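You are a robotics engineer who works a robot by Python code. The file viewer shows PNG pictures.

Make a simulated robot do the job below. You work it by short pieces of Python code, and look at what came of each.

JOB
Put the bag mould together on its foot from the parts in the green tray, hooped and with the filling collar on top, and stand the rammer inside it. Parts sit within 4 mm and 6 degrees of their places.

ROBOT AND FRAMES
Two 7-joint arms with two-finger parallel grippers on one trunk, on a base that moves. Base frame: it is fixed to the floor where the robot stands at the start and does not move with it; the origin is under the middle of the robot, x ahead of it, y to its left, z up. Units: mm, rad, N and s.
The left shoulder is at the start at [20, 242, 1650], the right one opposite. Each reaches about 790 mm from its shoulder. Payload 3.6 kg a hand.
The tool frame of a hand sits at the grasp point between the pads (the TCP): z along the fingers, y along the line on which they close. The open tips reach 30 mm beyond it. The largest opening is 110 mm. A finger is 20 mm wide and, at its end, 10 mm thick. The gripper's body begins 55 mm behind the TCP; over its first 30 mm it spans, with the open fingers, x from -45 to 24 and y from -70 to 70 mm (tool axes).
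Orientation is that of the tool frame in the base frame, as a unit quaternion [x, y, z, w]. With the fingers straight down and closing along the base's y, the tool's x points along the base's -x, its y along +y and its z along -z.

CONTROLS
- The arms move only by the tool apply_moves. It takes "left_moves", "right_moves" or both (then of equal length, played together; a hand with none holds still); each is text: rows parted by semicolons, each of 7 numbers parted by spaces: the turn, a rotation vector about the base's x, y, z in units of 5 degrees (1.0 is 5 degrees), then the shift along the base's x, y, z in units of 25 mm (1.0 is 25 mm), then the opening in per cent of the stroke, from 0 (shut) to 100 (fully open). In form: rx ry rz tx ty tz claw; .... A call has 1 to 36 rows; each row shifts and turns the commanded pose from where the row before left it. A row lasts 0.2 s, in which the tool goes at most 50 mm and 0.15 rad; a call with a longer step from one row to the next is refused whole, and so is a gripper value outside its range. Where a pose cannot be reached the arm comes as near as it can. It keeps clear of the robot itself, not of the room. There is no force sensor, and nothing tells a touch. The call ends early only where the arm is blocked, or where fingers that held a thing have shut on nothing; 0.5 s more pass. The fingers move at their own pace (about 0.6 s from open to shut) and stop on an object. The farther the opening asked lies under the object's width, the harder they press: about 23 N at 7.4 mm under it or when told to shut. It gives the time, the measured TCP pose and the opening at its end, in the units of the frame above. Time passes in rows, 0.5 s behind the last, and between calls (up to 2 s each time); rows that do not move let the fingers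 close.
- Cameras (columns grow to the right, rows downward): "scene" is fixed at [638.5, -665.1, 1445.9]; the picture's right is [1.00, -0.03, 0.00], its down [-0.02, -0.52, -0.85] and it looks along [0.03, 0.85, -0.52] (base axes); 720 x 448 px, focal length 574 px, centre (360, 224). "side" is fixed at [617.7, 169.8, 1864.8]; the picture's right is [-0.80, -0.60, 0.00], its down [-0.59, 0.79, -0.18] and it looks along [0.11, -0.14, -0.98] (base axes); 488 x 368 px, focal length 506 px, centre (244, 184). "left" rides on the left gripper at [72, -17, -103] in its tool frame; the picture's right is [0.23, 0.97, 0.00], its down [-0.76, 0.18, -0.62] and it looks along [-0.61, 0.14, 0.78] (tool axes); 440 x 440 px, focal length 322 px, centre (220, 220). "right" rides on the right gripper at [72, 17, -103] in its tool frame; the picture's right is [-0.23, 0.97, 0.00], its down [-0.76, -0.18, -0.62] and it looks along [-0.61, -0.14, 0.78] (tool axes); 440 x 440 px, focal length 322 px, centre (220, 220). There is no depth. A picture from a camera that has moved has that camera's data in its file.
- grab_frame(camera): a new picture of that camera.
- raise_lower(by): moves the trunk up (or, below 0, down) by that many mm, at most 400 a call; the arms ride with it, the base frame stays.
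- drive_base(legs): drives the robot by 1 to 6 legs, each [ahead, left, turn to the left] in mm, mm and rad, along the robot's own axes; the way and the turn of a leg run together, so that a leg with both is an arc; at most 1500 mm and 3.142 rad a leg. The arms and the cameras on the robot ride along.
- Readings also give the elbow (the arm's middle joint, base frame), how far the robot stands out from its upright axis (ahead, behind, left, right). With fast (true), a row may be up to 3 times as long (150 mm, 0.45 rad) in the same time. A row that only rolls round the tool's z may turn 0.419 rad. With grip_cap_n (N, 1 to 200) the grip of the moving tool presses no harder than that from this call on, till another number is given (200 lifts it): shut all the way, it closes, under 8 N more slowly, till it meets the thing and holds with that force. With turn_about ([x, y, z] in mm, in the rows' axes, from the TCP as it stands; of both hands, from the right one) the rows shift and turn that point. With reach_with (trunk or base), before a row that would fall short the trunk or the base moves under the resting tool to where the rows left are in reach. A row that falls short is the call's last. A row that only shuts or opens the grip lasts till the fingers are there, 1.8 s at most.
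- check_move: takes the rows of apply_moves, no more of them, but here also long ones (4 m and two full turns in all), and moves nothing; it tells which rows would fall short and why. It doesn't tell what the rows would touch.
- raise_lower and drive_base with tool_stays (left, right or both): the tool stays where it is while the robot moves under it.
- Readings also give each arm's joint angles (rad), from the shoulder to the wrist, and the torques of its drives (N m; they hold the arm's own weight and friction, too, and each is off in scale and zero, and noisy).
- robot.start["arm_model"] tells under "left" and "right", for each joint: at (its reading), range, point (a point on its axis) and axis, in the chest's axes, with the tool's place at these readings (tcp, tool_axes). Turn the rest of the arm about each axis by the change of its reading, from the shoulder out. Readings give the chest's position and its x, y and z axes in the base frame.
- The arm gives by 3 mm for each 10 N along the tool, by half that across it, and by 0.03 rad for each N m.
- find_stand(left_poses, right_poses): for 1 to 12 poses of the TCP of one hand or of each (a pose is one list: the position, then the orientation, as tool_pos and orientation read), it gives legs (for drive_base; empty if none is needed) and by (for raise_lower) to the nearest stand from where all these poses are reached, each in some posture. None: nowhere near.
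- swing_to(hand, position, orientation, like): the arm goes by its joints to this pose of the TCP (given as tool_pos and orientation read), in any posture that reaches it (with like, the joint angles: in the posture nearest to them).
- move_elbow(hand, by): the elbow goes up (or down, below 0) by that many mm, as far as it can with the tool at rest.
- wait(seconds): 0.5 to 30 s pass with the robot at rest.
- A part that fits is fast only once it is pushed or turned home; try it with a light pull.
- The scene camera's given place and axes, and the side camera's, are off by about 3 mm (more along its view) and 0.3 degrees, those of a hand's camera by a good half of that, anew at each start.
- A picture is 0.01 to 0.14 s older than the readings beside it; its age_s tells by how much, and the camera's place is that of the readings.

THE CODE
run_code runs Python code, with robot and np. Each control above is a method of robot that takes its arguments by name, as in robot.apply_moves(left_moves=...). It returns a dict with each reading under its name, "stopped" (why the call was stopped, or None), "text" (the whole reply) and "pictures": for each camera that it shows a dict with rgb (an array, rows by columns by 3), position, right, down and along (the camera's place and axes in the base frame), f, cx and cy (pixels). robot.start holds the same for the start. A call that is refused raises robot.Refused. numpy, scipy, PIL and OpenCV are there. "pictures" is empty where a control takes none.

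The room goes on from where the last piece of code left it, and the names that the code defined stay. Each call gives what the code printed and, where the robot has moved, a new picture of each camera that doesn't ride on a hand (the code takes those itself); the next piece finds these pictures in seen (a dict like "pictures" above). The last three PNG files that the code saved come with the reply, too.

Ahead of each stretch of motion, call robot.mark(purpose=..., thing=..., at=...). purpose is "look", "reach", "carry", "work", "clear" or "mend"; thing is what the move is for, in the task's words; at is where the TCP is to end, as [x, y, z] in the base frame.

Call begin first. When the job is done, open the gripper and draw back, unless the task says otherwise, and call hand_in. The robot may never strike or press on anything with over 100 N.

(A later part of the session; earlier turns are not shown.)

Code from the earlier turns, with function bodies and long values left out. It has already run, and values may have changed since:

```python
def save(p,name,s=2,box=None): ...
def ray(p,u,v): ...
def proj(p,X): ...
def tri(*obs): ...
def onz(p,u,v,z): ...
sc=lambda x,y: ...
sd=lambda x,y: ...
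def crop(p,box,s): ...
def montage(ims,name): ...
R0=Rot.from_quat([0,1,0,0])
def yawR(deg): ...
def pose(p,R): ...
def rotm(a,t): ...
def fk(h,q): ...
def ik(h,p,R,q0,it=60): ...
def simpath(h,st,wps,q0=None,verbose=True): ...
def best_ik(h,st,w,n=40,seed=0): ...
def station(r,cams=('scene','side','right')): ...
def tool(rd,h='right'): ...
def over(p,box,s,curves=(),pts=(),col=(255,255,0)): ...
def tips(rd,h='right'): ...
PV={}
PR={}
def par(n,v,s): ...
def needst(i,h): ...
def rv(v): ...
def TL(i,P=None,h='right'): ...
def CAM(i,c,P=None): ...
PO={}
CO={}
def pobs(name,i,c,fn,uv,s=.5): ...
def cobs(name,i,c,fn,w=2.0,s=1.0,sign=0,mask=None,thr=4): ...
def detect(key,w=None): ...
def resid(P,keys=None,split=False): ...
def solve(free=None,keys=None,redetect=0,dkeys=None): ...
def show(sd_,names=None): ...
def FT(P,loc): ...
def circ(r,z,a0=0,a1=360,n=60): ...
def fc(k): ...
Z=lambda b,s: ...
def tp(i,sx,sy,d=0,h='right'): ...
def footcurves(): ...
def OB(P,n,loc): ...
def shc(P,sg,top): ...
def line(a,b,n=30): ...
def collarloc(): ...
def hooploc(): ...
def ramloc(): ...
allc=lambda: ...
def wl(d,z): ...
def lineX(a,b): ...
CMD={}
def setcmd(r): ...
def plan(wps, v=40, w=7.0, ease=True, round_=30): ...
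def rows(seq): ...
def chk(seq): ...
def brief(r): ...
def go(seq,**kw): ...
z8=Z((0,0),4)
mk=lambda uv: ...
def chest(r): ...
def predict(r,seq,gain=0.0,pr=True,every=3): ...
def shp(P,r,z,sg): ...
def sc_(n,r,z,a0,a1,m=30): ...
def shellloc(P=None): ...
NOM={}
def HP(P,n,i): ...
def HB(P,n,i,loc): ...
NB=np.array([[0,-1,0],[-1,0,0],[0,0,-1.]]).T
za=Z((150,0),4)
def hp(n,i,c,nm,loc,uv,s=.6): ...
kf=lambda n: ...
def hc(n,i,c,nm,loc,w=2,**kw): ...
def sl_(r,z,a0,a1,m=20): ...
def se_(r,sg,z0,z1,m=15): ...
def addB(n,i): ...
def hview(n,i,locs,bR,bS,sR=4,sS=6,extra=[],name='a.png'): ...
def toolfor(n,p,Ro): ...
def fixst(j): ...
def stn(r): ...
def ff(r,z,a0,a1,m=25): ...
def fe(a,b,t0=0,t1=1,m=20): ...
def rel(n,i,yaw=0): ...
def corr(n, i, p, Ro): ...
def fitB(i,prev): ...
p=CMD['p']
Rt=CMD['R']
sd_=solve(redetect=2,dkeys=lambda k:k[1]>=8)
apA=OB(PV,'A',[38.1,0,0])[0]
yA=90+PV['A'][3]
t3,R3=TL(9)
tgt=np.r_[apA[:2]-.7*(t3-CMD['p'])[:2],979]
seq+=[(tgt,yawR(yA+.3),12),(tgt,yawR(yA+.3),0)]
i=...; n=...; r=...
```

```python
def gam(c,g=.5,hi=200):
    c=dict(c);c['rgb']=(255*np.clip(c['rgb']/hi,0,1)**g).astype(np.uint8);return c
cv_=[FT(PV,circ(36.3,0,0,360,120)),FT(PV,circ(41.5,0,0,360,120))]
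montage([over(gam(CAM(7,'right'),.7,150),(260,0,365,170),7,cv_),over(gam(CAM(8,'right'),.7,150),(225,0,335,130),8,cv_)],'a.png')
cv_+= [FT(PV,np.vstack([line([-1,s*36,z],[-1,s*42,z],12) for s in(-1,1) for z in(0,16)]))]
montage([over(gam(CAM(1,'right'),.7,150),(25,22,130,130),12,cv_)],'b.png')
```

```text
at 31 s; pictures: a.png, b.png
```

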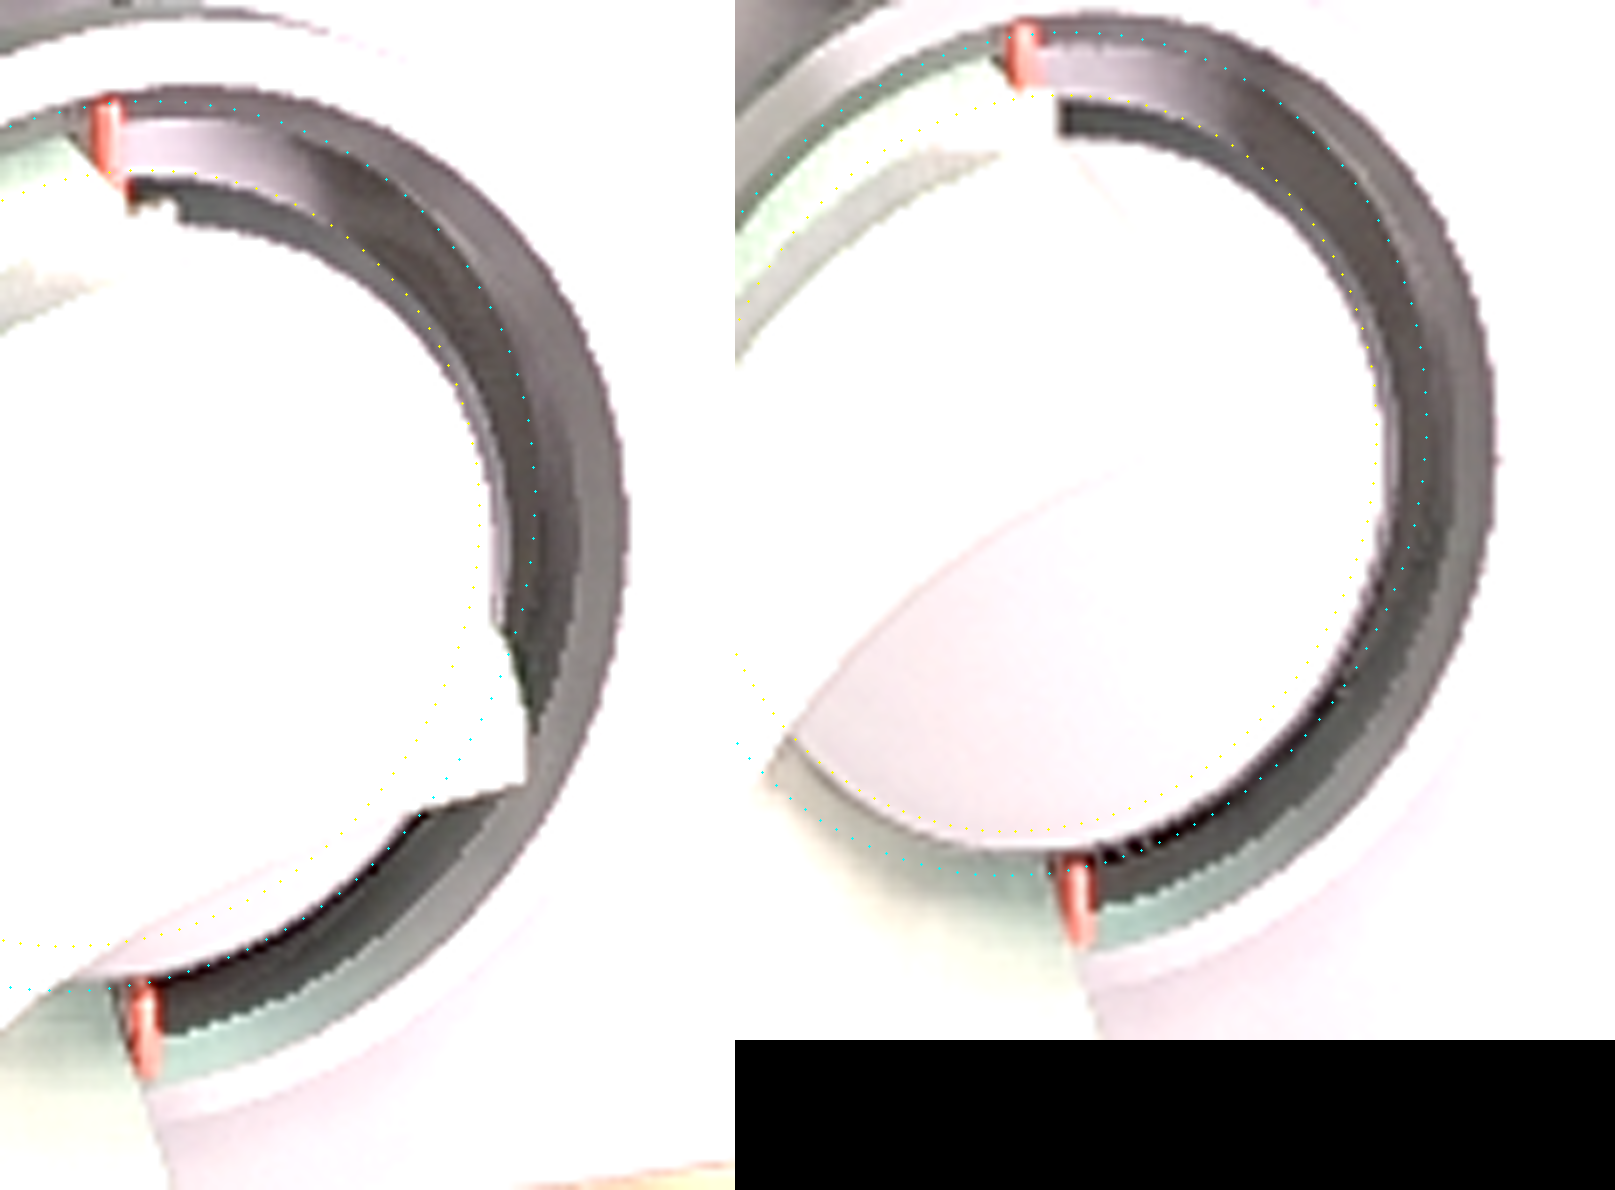

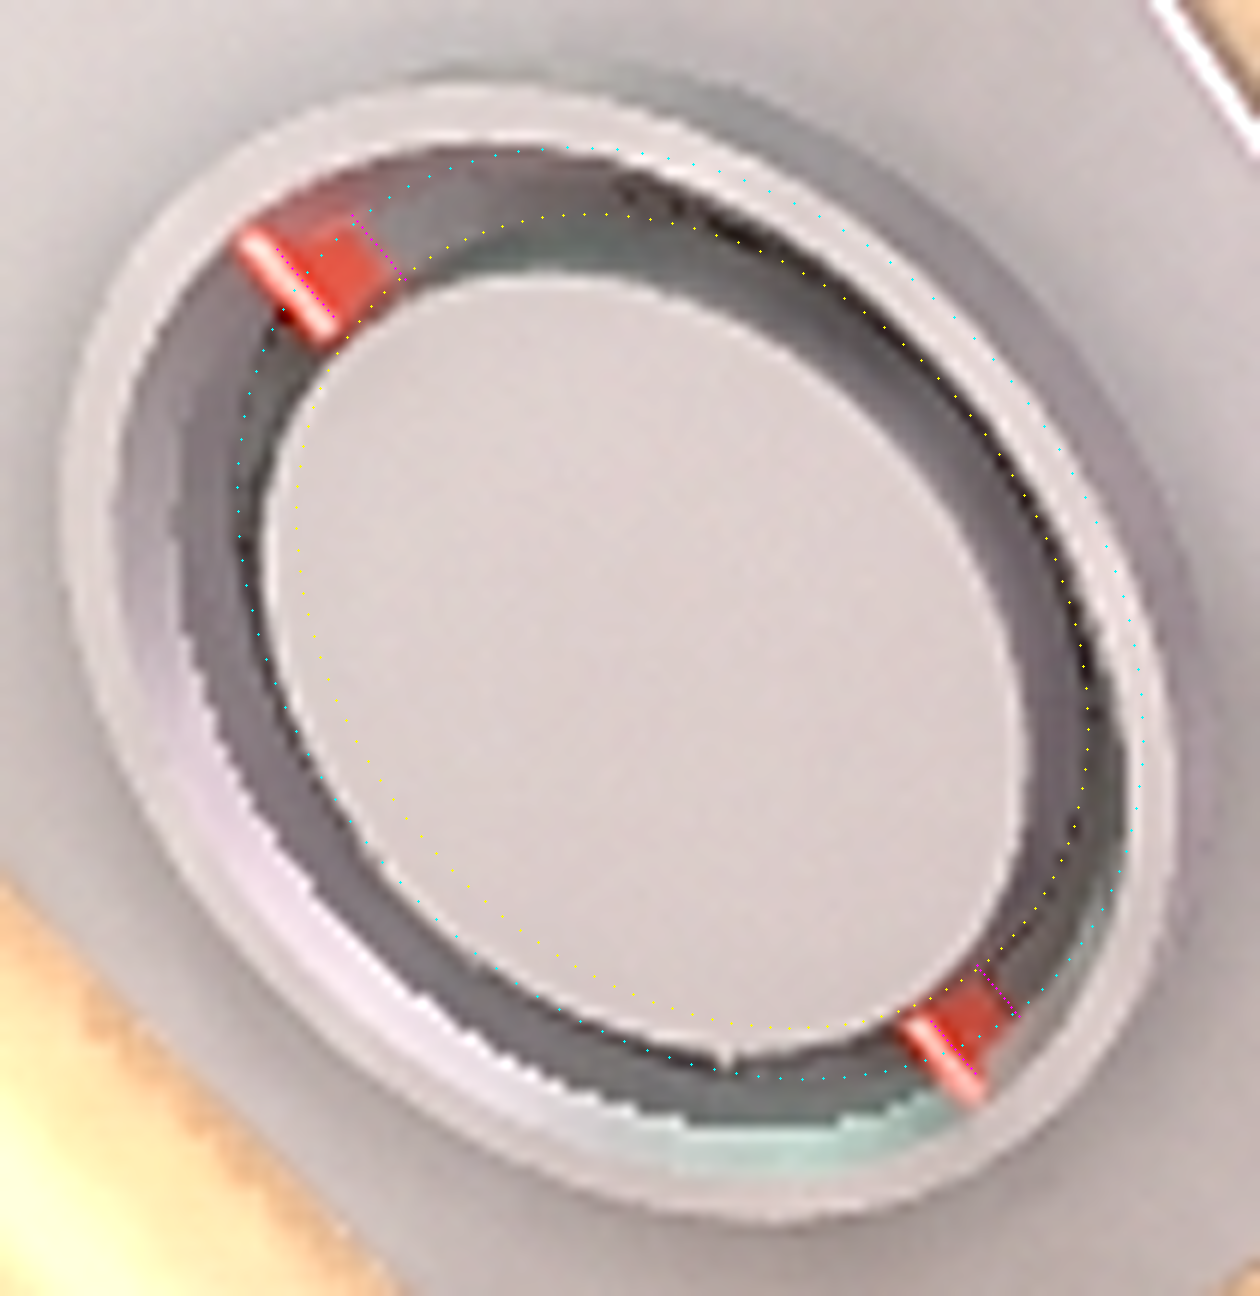

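```python
n='gA10';zb=Z((380-1160/6,240),6)
hp(n,10,'right','ti-',lambda P:shp(P,0,2,-1),za(697,472));hp(n,10,'right','co-',lambda P:shp(P,1,4,-1),za(680,397),.8);hp(n,10,'right','bo-',lambda P:shp(P,1,0,-1),za(451,79))
hp(n,10,'scene','b-',lambda P:shp(P,1,0,-1),zb(1521,1033),1)
solve([n],kf(n));addB(n,10);hc(n,10,'scene','e+',se_(1,1,5,135));hc(n,10,'scene','bin',sl_(0,0,30,85,12));hc(n,10,'scene','bout',sl_(1,0,-85,-40,10))
show(solve([n,'n_right10'],kf(n),redetect=3));print(HP(PV,n,10)[0])
F=PV['foot'];RA=rv([0,0,F[3]+180])
def atfoot(n,loc,Ro): return toolfor(n,FT(PV,loc)[0],Ro)
pt,Rt=atfoot(n,[0,0,3],RA);print(pt,(Rt*R0.inv()).as_euler('xyz',degrees=True))
p0=CMD['p'];Rc=CMD['R']
seq=plan([(p0+[0,0,42],Rc,0),([690,0,1040],yawR(180),0),(atfoot(n,[-32,-95,42],RA)[0],yawR(252),0),(atfoot(n,[-24,-12,36],RA)[0],Rt,0),(atfoot(n,[-4,0,31],RA)[0],Rt,0)],v=30,w=8,round_=20)
loc=np.vstack(shellloc());g=PV[n]
for p,R,_ in seq:
    X=(loc@(rv(g[3:])@NOM[n]).T+g[:3])@R.as_matrix().T+p;Y=OB(PV,'PB',loc)
    print(np.round(p),round(X[:,2].min()),'collar',round(np.linalg.norm(X[:,:2]-PV['C'][:2],axis=1).min()-70),'B',round(np.linalg.norm(X[:,None,:2]-Y[None,:,:2],axis=2).min(),1))
chk(seq)
```

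```text
gA10 [-1.06, 38.27, 125.87, 0.0, 0.15, -0.54] +- [0.22, 0.18, 0.96, 0.11, 0.12, 0.16]
n_right10 [0.31, -0.01, 0.06, 0.0, -0.01, -0.0] +- [0.33, 0.51, 0.53, 0.06, 0.06, 0.06]
[ 743.23203657 -125.73776059  853.53382161]
[628.38323522 266.21143969 988.13352332] [ 4.32467617e-03 -1.48030253e-01 -1.00648759e+02]
[ 779. -111.  989.] 863 collar 50 B 303.0
[ 778. -111. 1010.] 884 collar 50 B 302.0
[ 771. -102. 1023.] 897 collar 48 B 295.8
[ 760.  -88. 1025.] 899 collar 46 B 285.3
[ 749.  -75. 1027.] 901 collar 44 B 274.5
[ 738.  -61. 1030.] 904 collar 42 B 263.5
[ 728.  -47. 1032.] 906 collar 40 B 251.9
[ 717.  -33. 1034.] 908 collar 38 B 239.8
[ 706.  -20. 1037.] 911 collar 37 B 227.1
[ 695.   -6. 1039.] 913 collar 37 B 213.6
[ 683.   11. 1039.] 913 collar 38 B 196.4
[ 671.   31. 1038.] 912 collar 42 B 175.8
[ 659.   50. 1036.] 910 collar 52 B 154.6
[ 647.   70. 1035.] 909 collar 68 B 132.8
[ 635.   90. 1034.] 908 collar 90 B 110.7
[ 623.  109. 1032.] 906 collar 114 B 88.4
[ 610.  129. 1031.] 905 collar 141 B 66.2
[ 598.  149. 1029.] 903 collar 167 B 45.4
[ 587.  169. 1028.] 902 collar 180 B 30.3
[ 585.  193. 1026.] 900 collar 188 B 30.0
[ 592.  221. 1024.] 898 collar 196 B 36.3
[ 601.  249. 1022.] 896 collar 205 B 30.2
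[ 615.  263. 1018.] 892 collar 205 B 16.3
[ 624.  267. 1016.] 890 collar 201 B 7.4
24 rows: every row is in reach
at 31 s; pictures: scene, side
```

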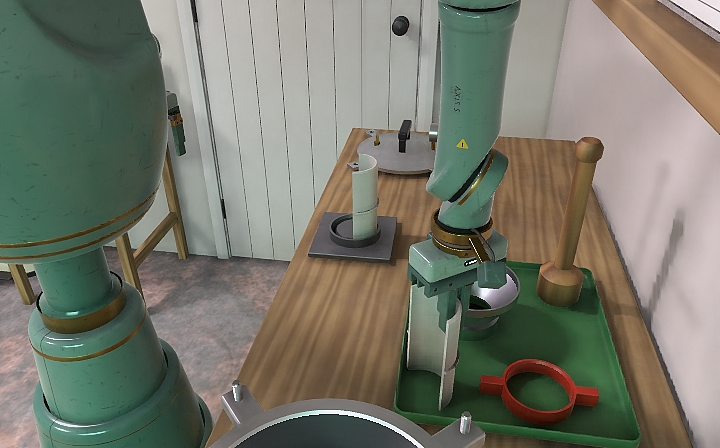

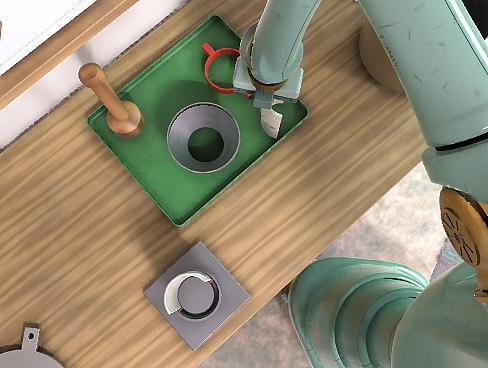

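```python
robot.mark(purpose="carry",thing="near half shell of the bag mould",at=pt.tolist())
r=go(seq);i=stn(r)
def fitA(i,prev,low=False):
    n=f'gA{i}';NOM[n]=NB;par(n,PV[prev],[.5,.5,.5,.3,.3,2])
    addB(n,i)
    if low: del CO[(n+'bout',i,'right')]
    else: hc(n,i,'scene','bout',sl_(1,0,30,85,10))
    cobs('Rin',i,'right',ff(2,3,-5,165,40),5,sign=-1);cobs('Rout',i,'right',ff(1,3,75,195,25),5,sign=1)
    CO[('Rin',i,'right')]['fn']=ff(2,3,75,175,30)
    cobs('e14',i,'right',fe('c4','c1',.2,.75,15),5)
    sd_=solve([n,f'n_right{i}'],lambda k:k[1]==i,redetect=3);show(sd_);rel(n,i,180)
    hview(n,i,shellloc(),(150,0,440,280),(295,110,425,275),extra=footcurves()+[OB(PV,'PB',x) for x in shellloc()]);return n
n=fitA(i,'gA10')
```

```text
stopped None tcp [ 626.4  267.1 1013.2] cmd [ 624.4  266.9 1016.1] rot err [-0.07  0.24 -0.31] open 4.7 
 q [0.471, 0.78, -0.78, 1.925, 1.552, -2.047, -1.967] tau [9.83, 4.5, 4.69, 4.88, -0.07, 0.04, 0.06] elbow [687.8, -13.9, 1194.0] chest [230.6, 77.9, 1399.8]
  ! right joints allow a turn about the tool's z of: [4.887, -1.047]
gA11 [-0.86, 38.18, 125.74, -0.01, 0.18, -0.73] +- [0.19, 0.21, 0.43, 0.12, 0.09, 0.16]
n_right11 [-0.18, -0.4, 0.32, -0.01, 0.01, -0.0] +- [0.2, 0.18, 0.44, 0.06, 0.06, 0.06]
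rel foot [-2.35  0.57 27.7 ] rot [ 0.06  0.19 -0.14]
at 36 s; pictures: scene, side, a.png
```

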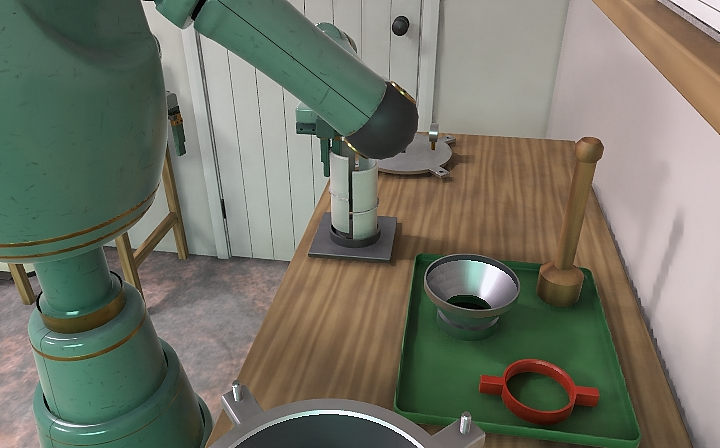

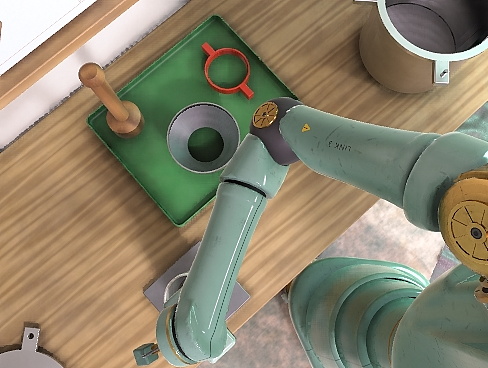

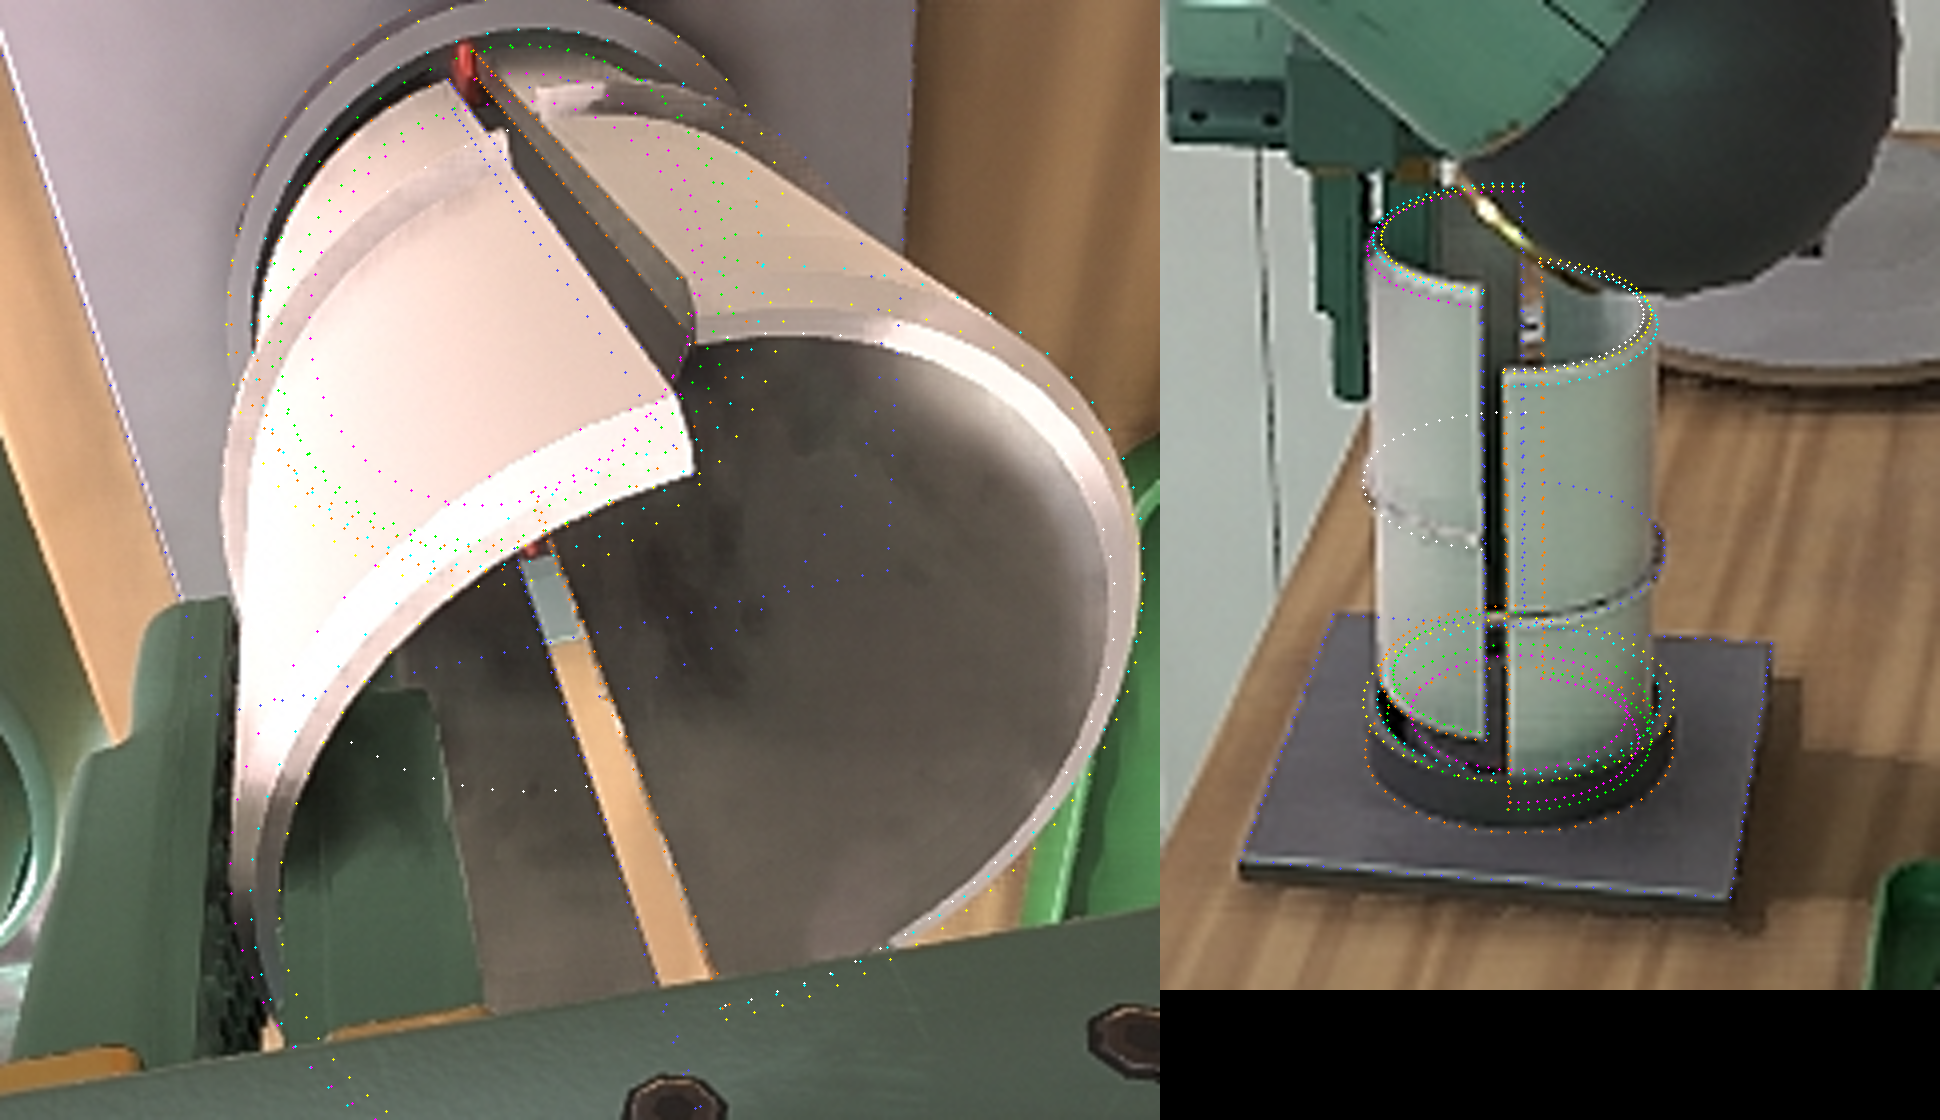

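```python
pt,Rt=corr(n,i,FT(PV,[-.5,0,0])[0],RA);print(pt)
r=go([(pt+[0,0,23],Rt,0),(pt+[0,0,18],Rt,0),(pt+[0,0,15],Rt,0)]);i=stn(r)
n=fitA(i,n)
e=HP(PV,n,i)[0]-FT(PV,[-.3,0,0])[0];print(e)
if np.linalg.norm(e[:2])<2 and e[2]<20:
    p=CMD['p']-np.r_[e[:2]*.6,0]
    r=go([(p+[0,0,-z*(e[2]+3)],Rt,0) for z in(.15,.38,.62,.85,1)]);i=stn(r)
    n=fitA(i,n,True)
```

```text
[625.86362141 266.4827346  988.30864736]
stopped None tcp [ 626.1  266.  1002.9] cmd [ 625.9  266.5 1003.3] rot err [ 0.05  0.18 -0.2 ] open 4.7 
 q [0.456, 0.764, -0.784, 1.902, 1.511, -2.019, -1.997] tau [10.34, 4.63, 4.91, 4.78, 0.06, 0.07, 0.0] elbow [684.9, -13.3, 1191.9] chest [230.5, 78.1, 1399.8]
  ! right joints allow a turn about the tool's z of: [5.061, -0.873]
gA12 [-0.86, 38.25, 125.63, -0.04, 0.16, -0.74] +- [0.19, 0.21, 0.43, 0.12, 0.09, 0.16]
n_right12 [-0.24, 0.7, 0.17, 0.02, 0.01, 0.01] +- [0.21, 0.17, 0.44, 0.06, 0.06, 0.06]
rel foot [-2.76  1.42 17.86] rot [-0.09  0.03  0.12]
[-2.46546782  1.3636655  17.85648818]
at 37 s; pictures: scene, side, a.png
```

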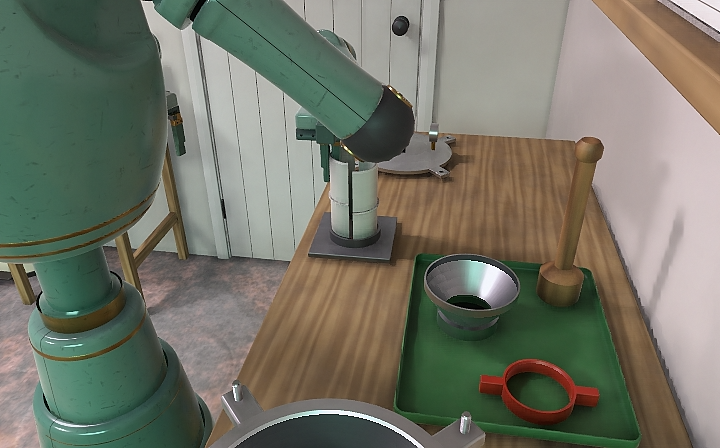

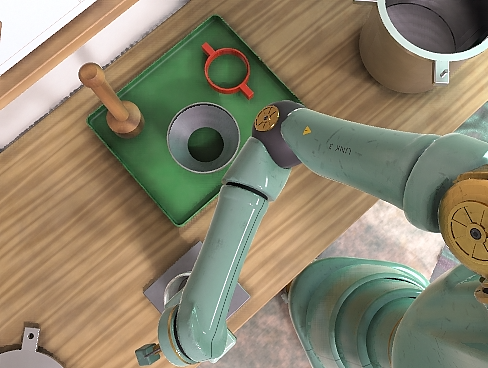

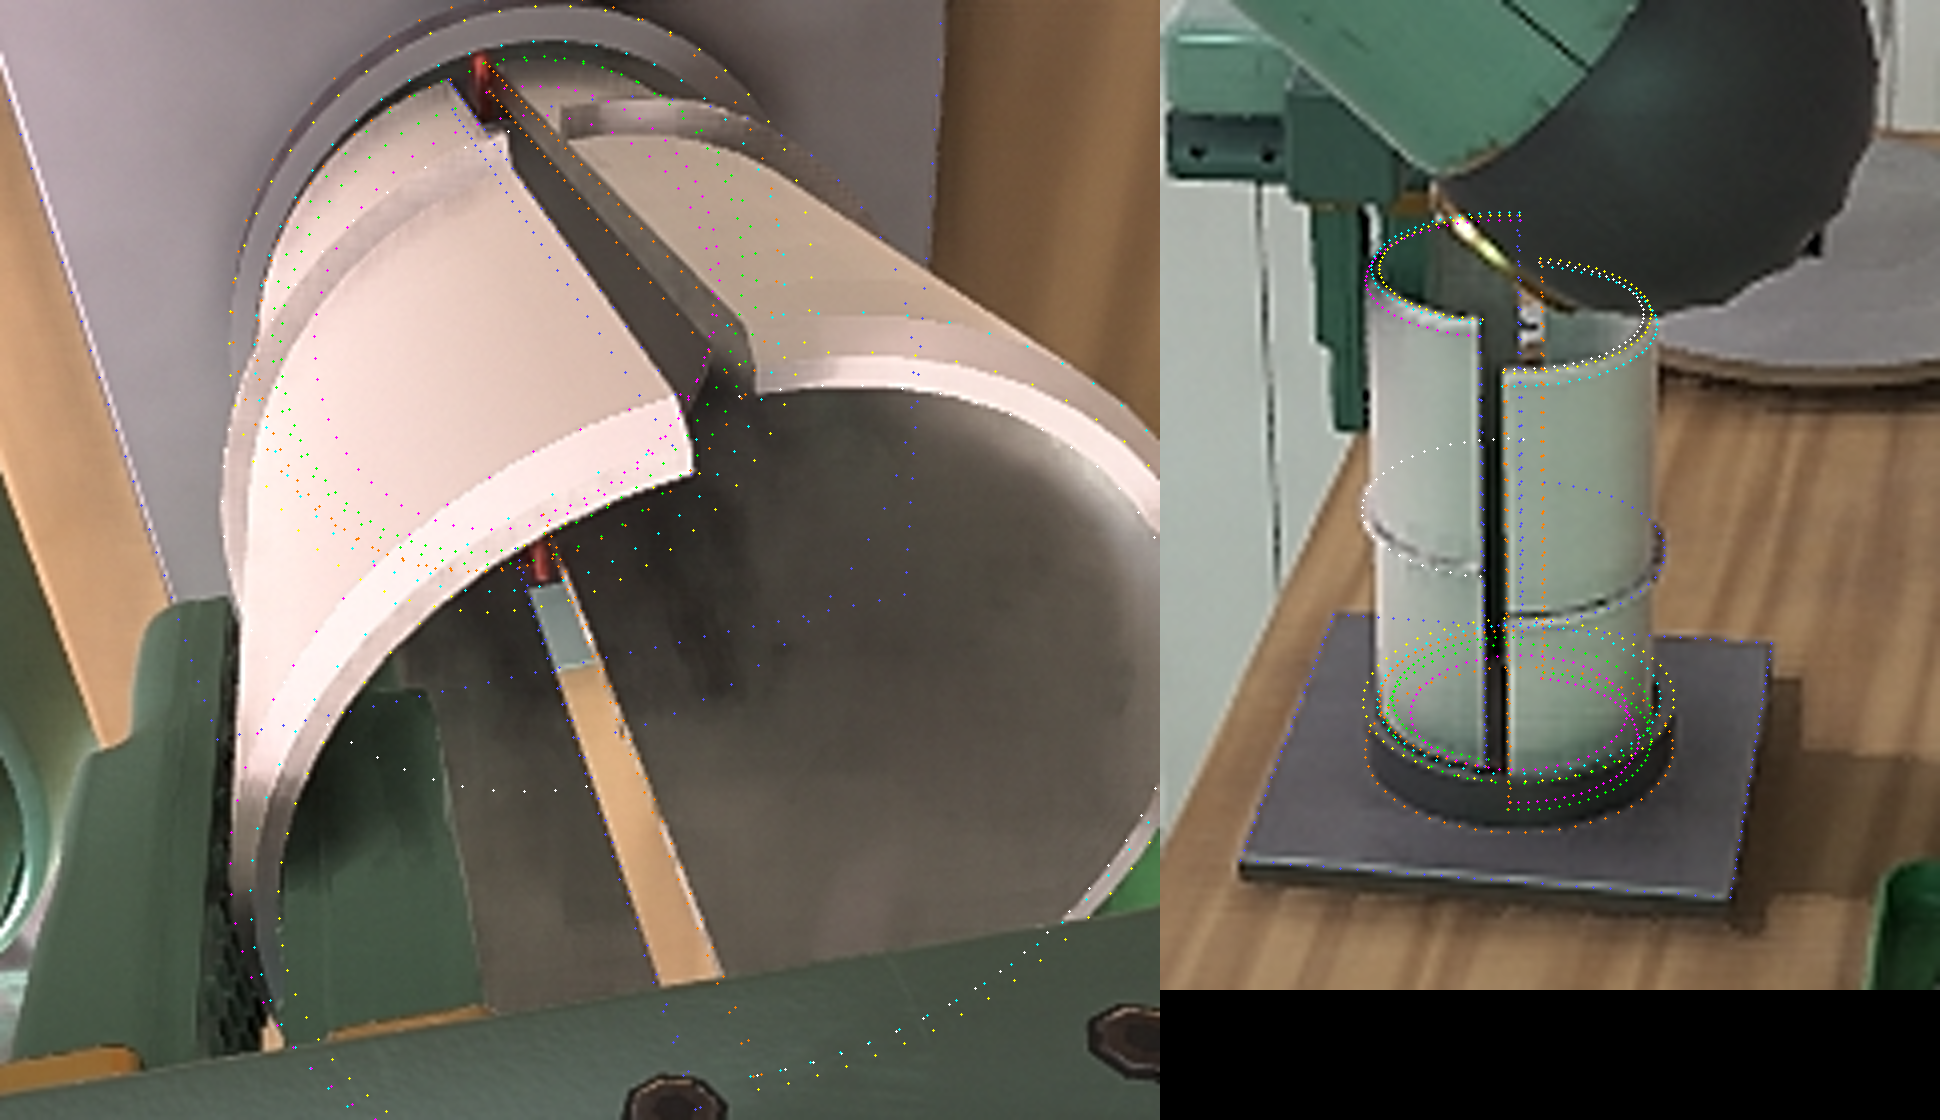

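```python
p=CMD['p']+[2.4,-1.2,0]
robot.mark(purpose="carry",thing="near half shell of the bag mould",at=(p+[0,0,-17]).tolist())
r=go([(p+[0,0,-z],Rt,0) for z in(1.5,5,9,13,17,20.5)]);i=stn(r)
n=fitA(i,n,True)
```

```text
stopped None tcp [628.8 264.8 987.1] cmd [628.3 265.3 982.8] rot err [ 0.12  0.09 -0.2 ] open 4.7 
 q [0.431, 0.754, -0.782, 1.862, 1.456, -1.967, -2.053] tau [7.33, 4.37, 2.44, 2.67, 0.05, 0.03, 0.05] elbow [681.4, -17.3, 1187.3] chest [229.1, 75.4, 1399.8]
  ! right joints allow a turn about the tool's z of: [5.585, -0.873]
gA13 [-0.86, 38.22, 125.64, -0.02, 0.16, -0.74] +- [0.42, 0.27, 0.49, 0.14, 0.16, 0.17]
n_right13 [-0.89, 0.83, 0.08, 0.02, 0.02, 0.01] +- [0.18, 0.16, 0.49, 0.06, 0.06, 0.06]
rel foot [0.08 0.09 2.48] rot [ 0.06 -0.13  0.06]
at 39 s; pictures: scene, side, a.png
```

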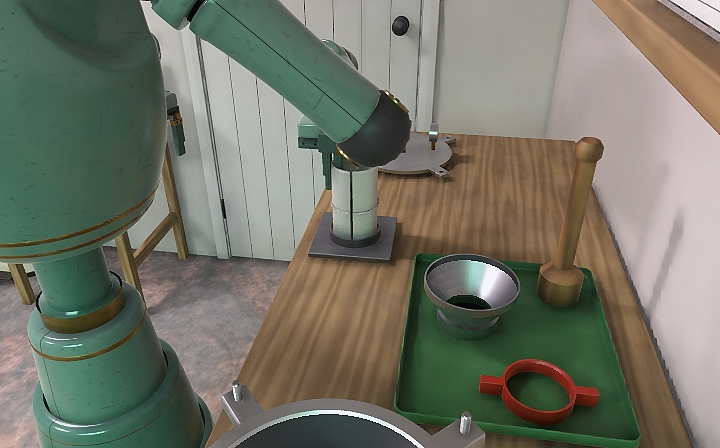

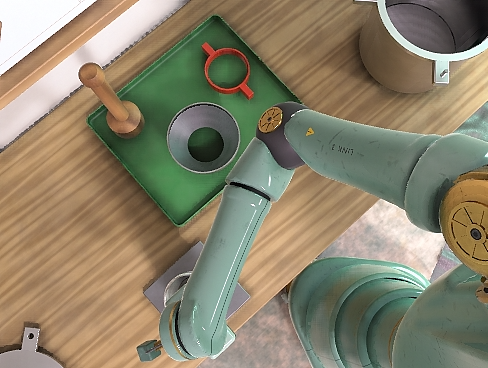

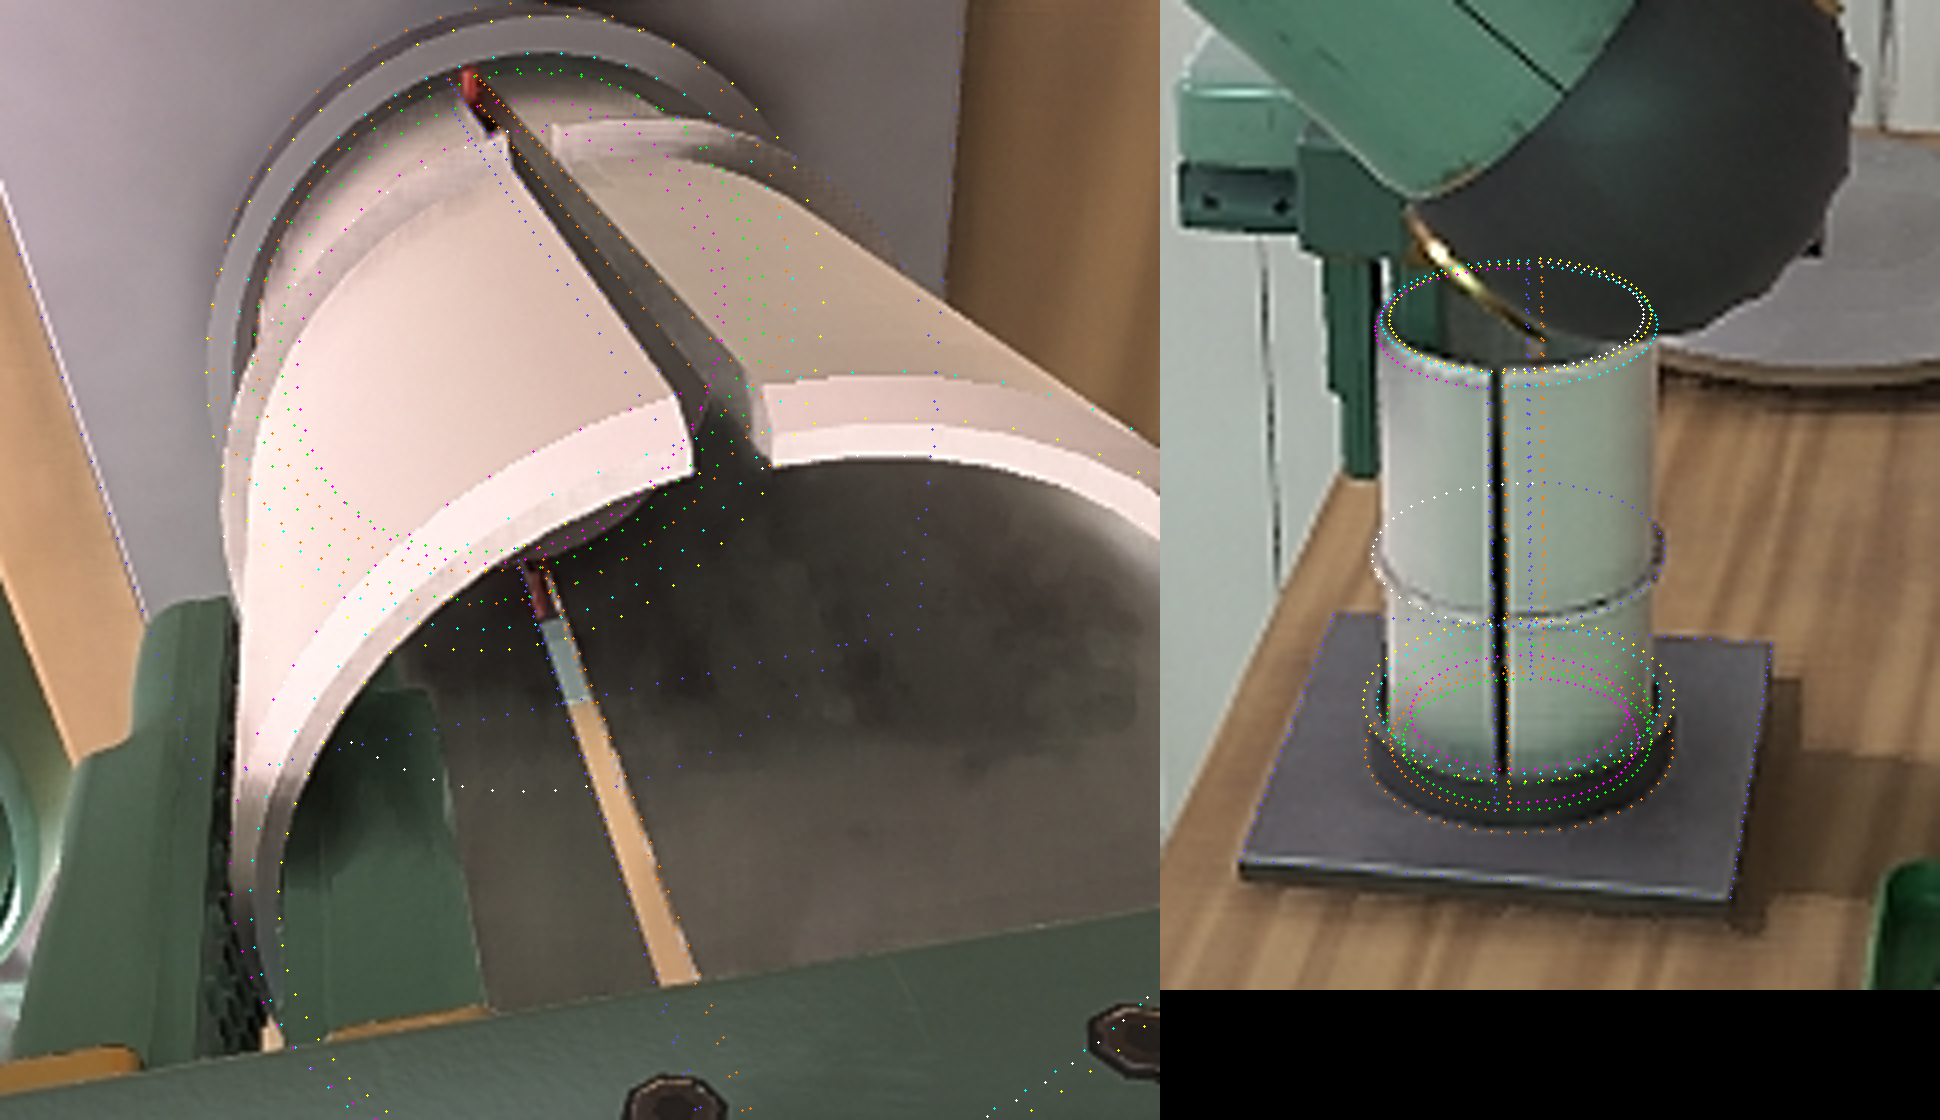

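```python
p=CMD['p']
robot.mark(purpose="work",thing="near half shell of the bag mould",at=[628,265,987])
r=go([(p+[0,0,-2],Rt,0),(p+[0,0,-3.5],Rt,0)]);i=stn(r)
n=fitA(i,n,True)
# hoop model
par('hd',[46,43.5,22,42,74,6.5,20,0],[3,3,3,3,3,3,3,3]) # Rout,Rin top,h,Rin low,ear end,ear half,ear top,ear bottom
PV['H'][2]=854;PR['H'][0][2]=854;PR['H'][1][2]=1
def hcv(r,z,a0,a1,m=30): return lambda P:OB(P,'H',circ(P['hd'][r],P['hd'][z] if z else 0,a0,a1,m))
def hooploc(P=None):
    d=(P or PV)['hd'];return [circ(d[0],d[2]),circ(d[1],d[2]),circ(d[0],0),circ(d[3],0),np.vstack([line([s*d[0],t*d[5],d[6]],[s*d[4],t*d[5],d[6]],10) for s in(-1,1) for t in(-1,1)])]
def ear(s,t): return lambda P:OB(P,'H',[s*P['hd'][4],t*P['hd'][5],P['hd'][6]])
for k,st_ in {'hoop earL1':(-1,1),'hoop earR':(1,1),'hoop earR2':(1,-1)}.items():
    del PV[k]
    for c in('scene','side'): PO[(k,0,c)]=(ear(*st_),)+PO[(k,0,c)][1:]
pobs('hoop e1',9,'right',ear(-1,1),z8(657,196),.7);pobs('hoop e2',9,'right',ear(-1,-1),z8(680,120),.7)
kH=lambda k:k[0].startswith('hoop')
solve(['H','hd'],kH)
cobs('hoop out',9,'right',hcv(0,2,20,135),2.5);cobs('hoop inb',9,'right',hcv(3,0,25,110),2.5)
cobs('hoop out',0,'scene',hcv(0,2,30,170),2.5);cobs('hoop outb',0,'scene',hcv(0,0,210,330),2.5);cobs('hoop inb',0,'scene',hcv(3,0,30,130),2.5);cobs('hoop int',0,'scene',hcv(1,2,215,310),2.5)
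cobs('hoop out',0,'side',hcv(0,2,-120,-15),2);cobs('hoop outb',0,'side',hcv(0,0,70,165),2)
show(solve(['H','hd'],kH,redetect=3))
cv_=[OB(PV,'H',x) for x in hooploc()]
montage([over(CAM(9,'right'),(0,0,190,90),5,cv_),over(CAM(0,'scene'),(470,345,610,440),7,cv_)],'b.png')
```

```text
stopped None tcp [628.9 264.7 987.1] cmd [628.3 265.3 979.3] rot err [ 0.12  0.09 -0.2 ] open 4.7 
 q [0.431, 0.756, -0.782, 1.862, 1.456, -1.965, -2.054] tau [4.79, 4.09, 1.17, 0.75, -0.17, 0.17, -0.06] elbow [681.4, -17.3, 1187.3] chest [228.8, 75.5, 1399.8]
  ! right joints allow a turn about the tool's z of: [5.585, -0.873]
gA14 [-0.85, 38.22, 125.65, -0.02, 0.16, -0.75] +- [0.42, 0.27, 0.49, 0.14, 0.16, 0.17]
n_right14 [-0.94, 0.88, 0.08, 0.02, 0.02, 0.01] +- [0.18, 0.16, 0.49, 0.06, 0.06, 0.06]
rel foot [0.07 0.11 2.45] rot [ 0.08 -0.11  0.07]
H [894.71, -142.96, 854.0, -11.3] +- [0.21, 0.19, 0.43, 0.26]
hd [46.8, 43.73, 21.18, 42.8, 74.3, 6.76, 20.36, 0.0] +- [0.22, 0.58, 0.75, 0.29, 0.31, 0.3, 0.81, 3.0]
at 39 s; pictures: scene, side, a.png, b.png
```

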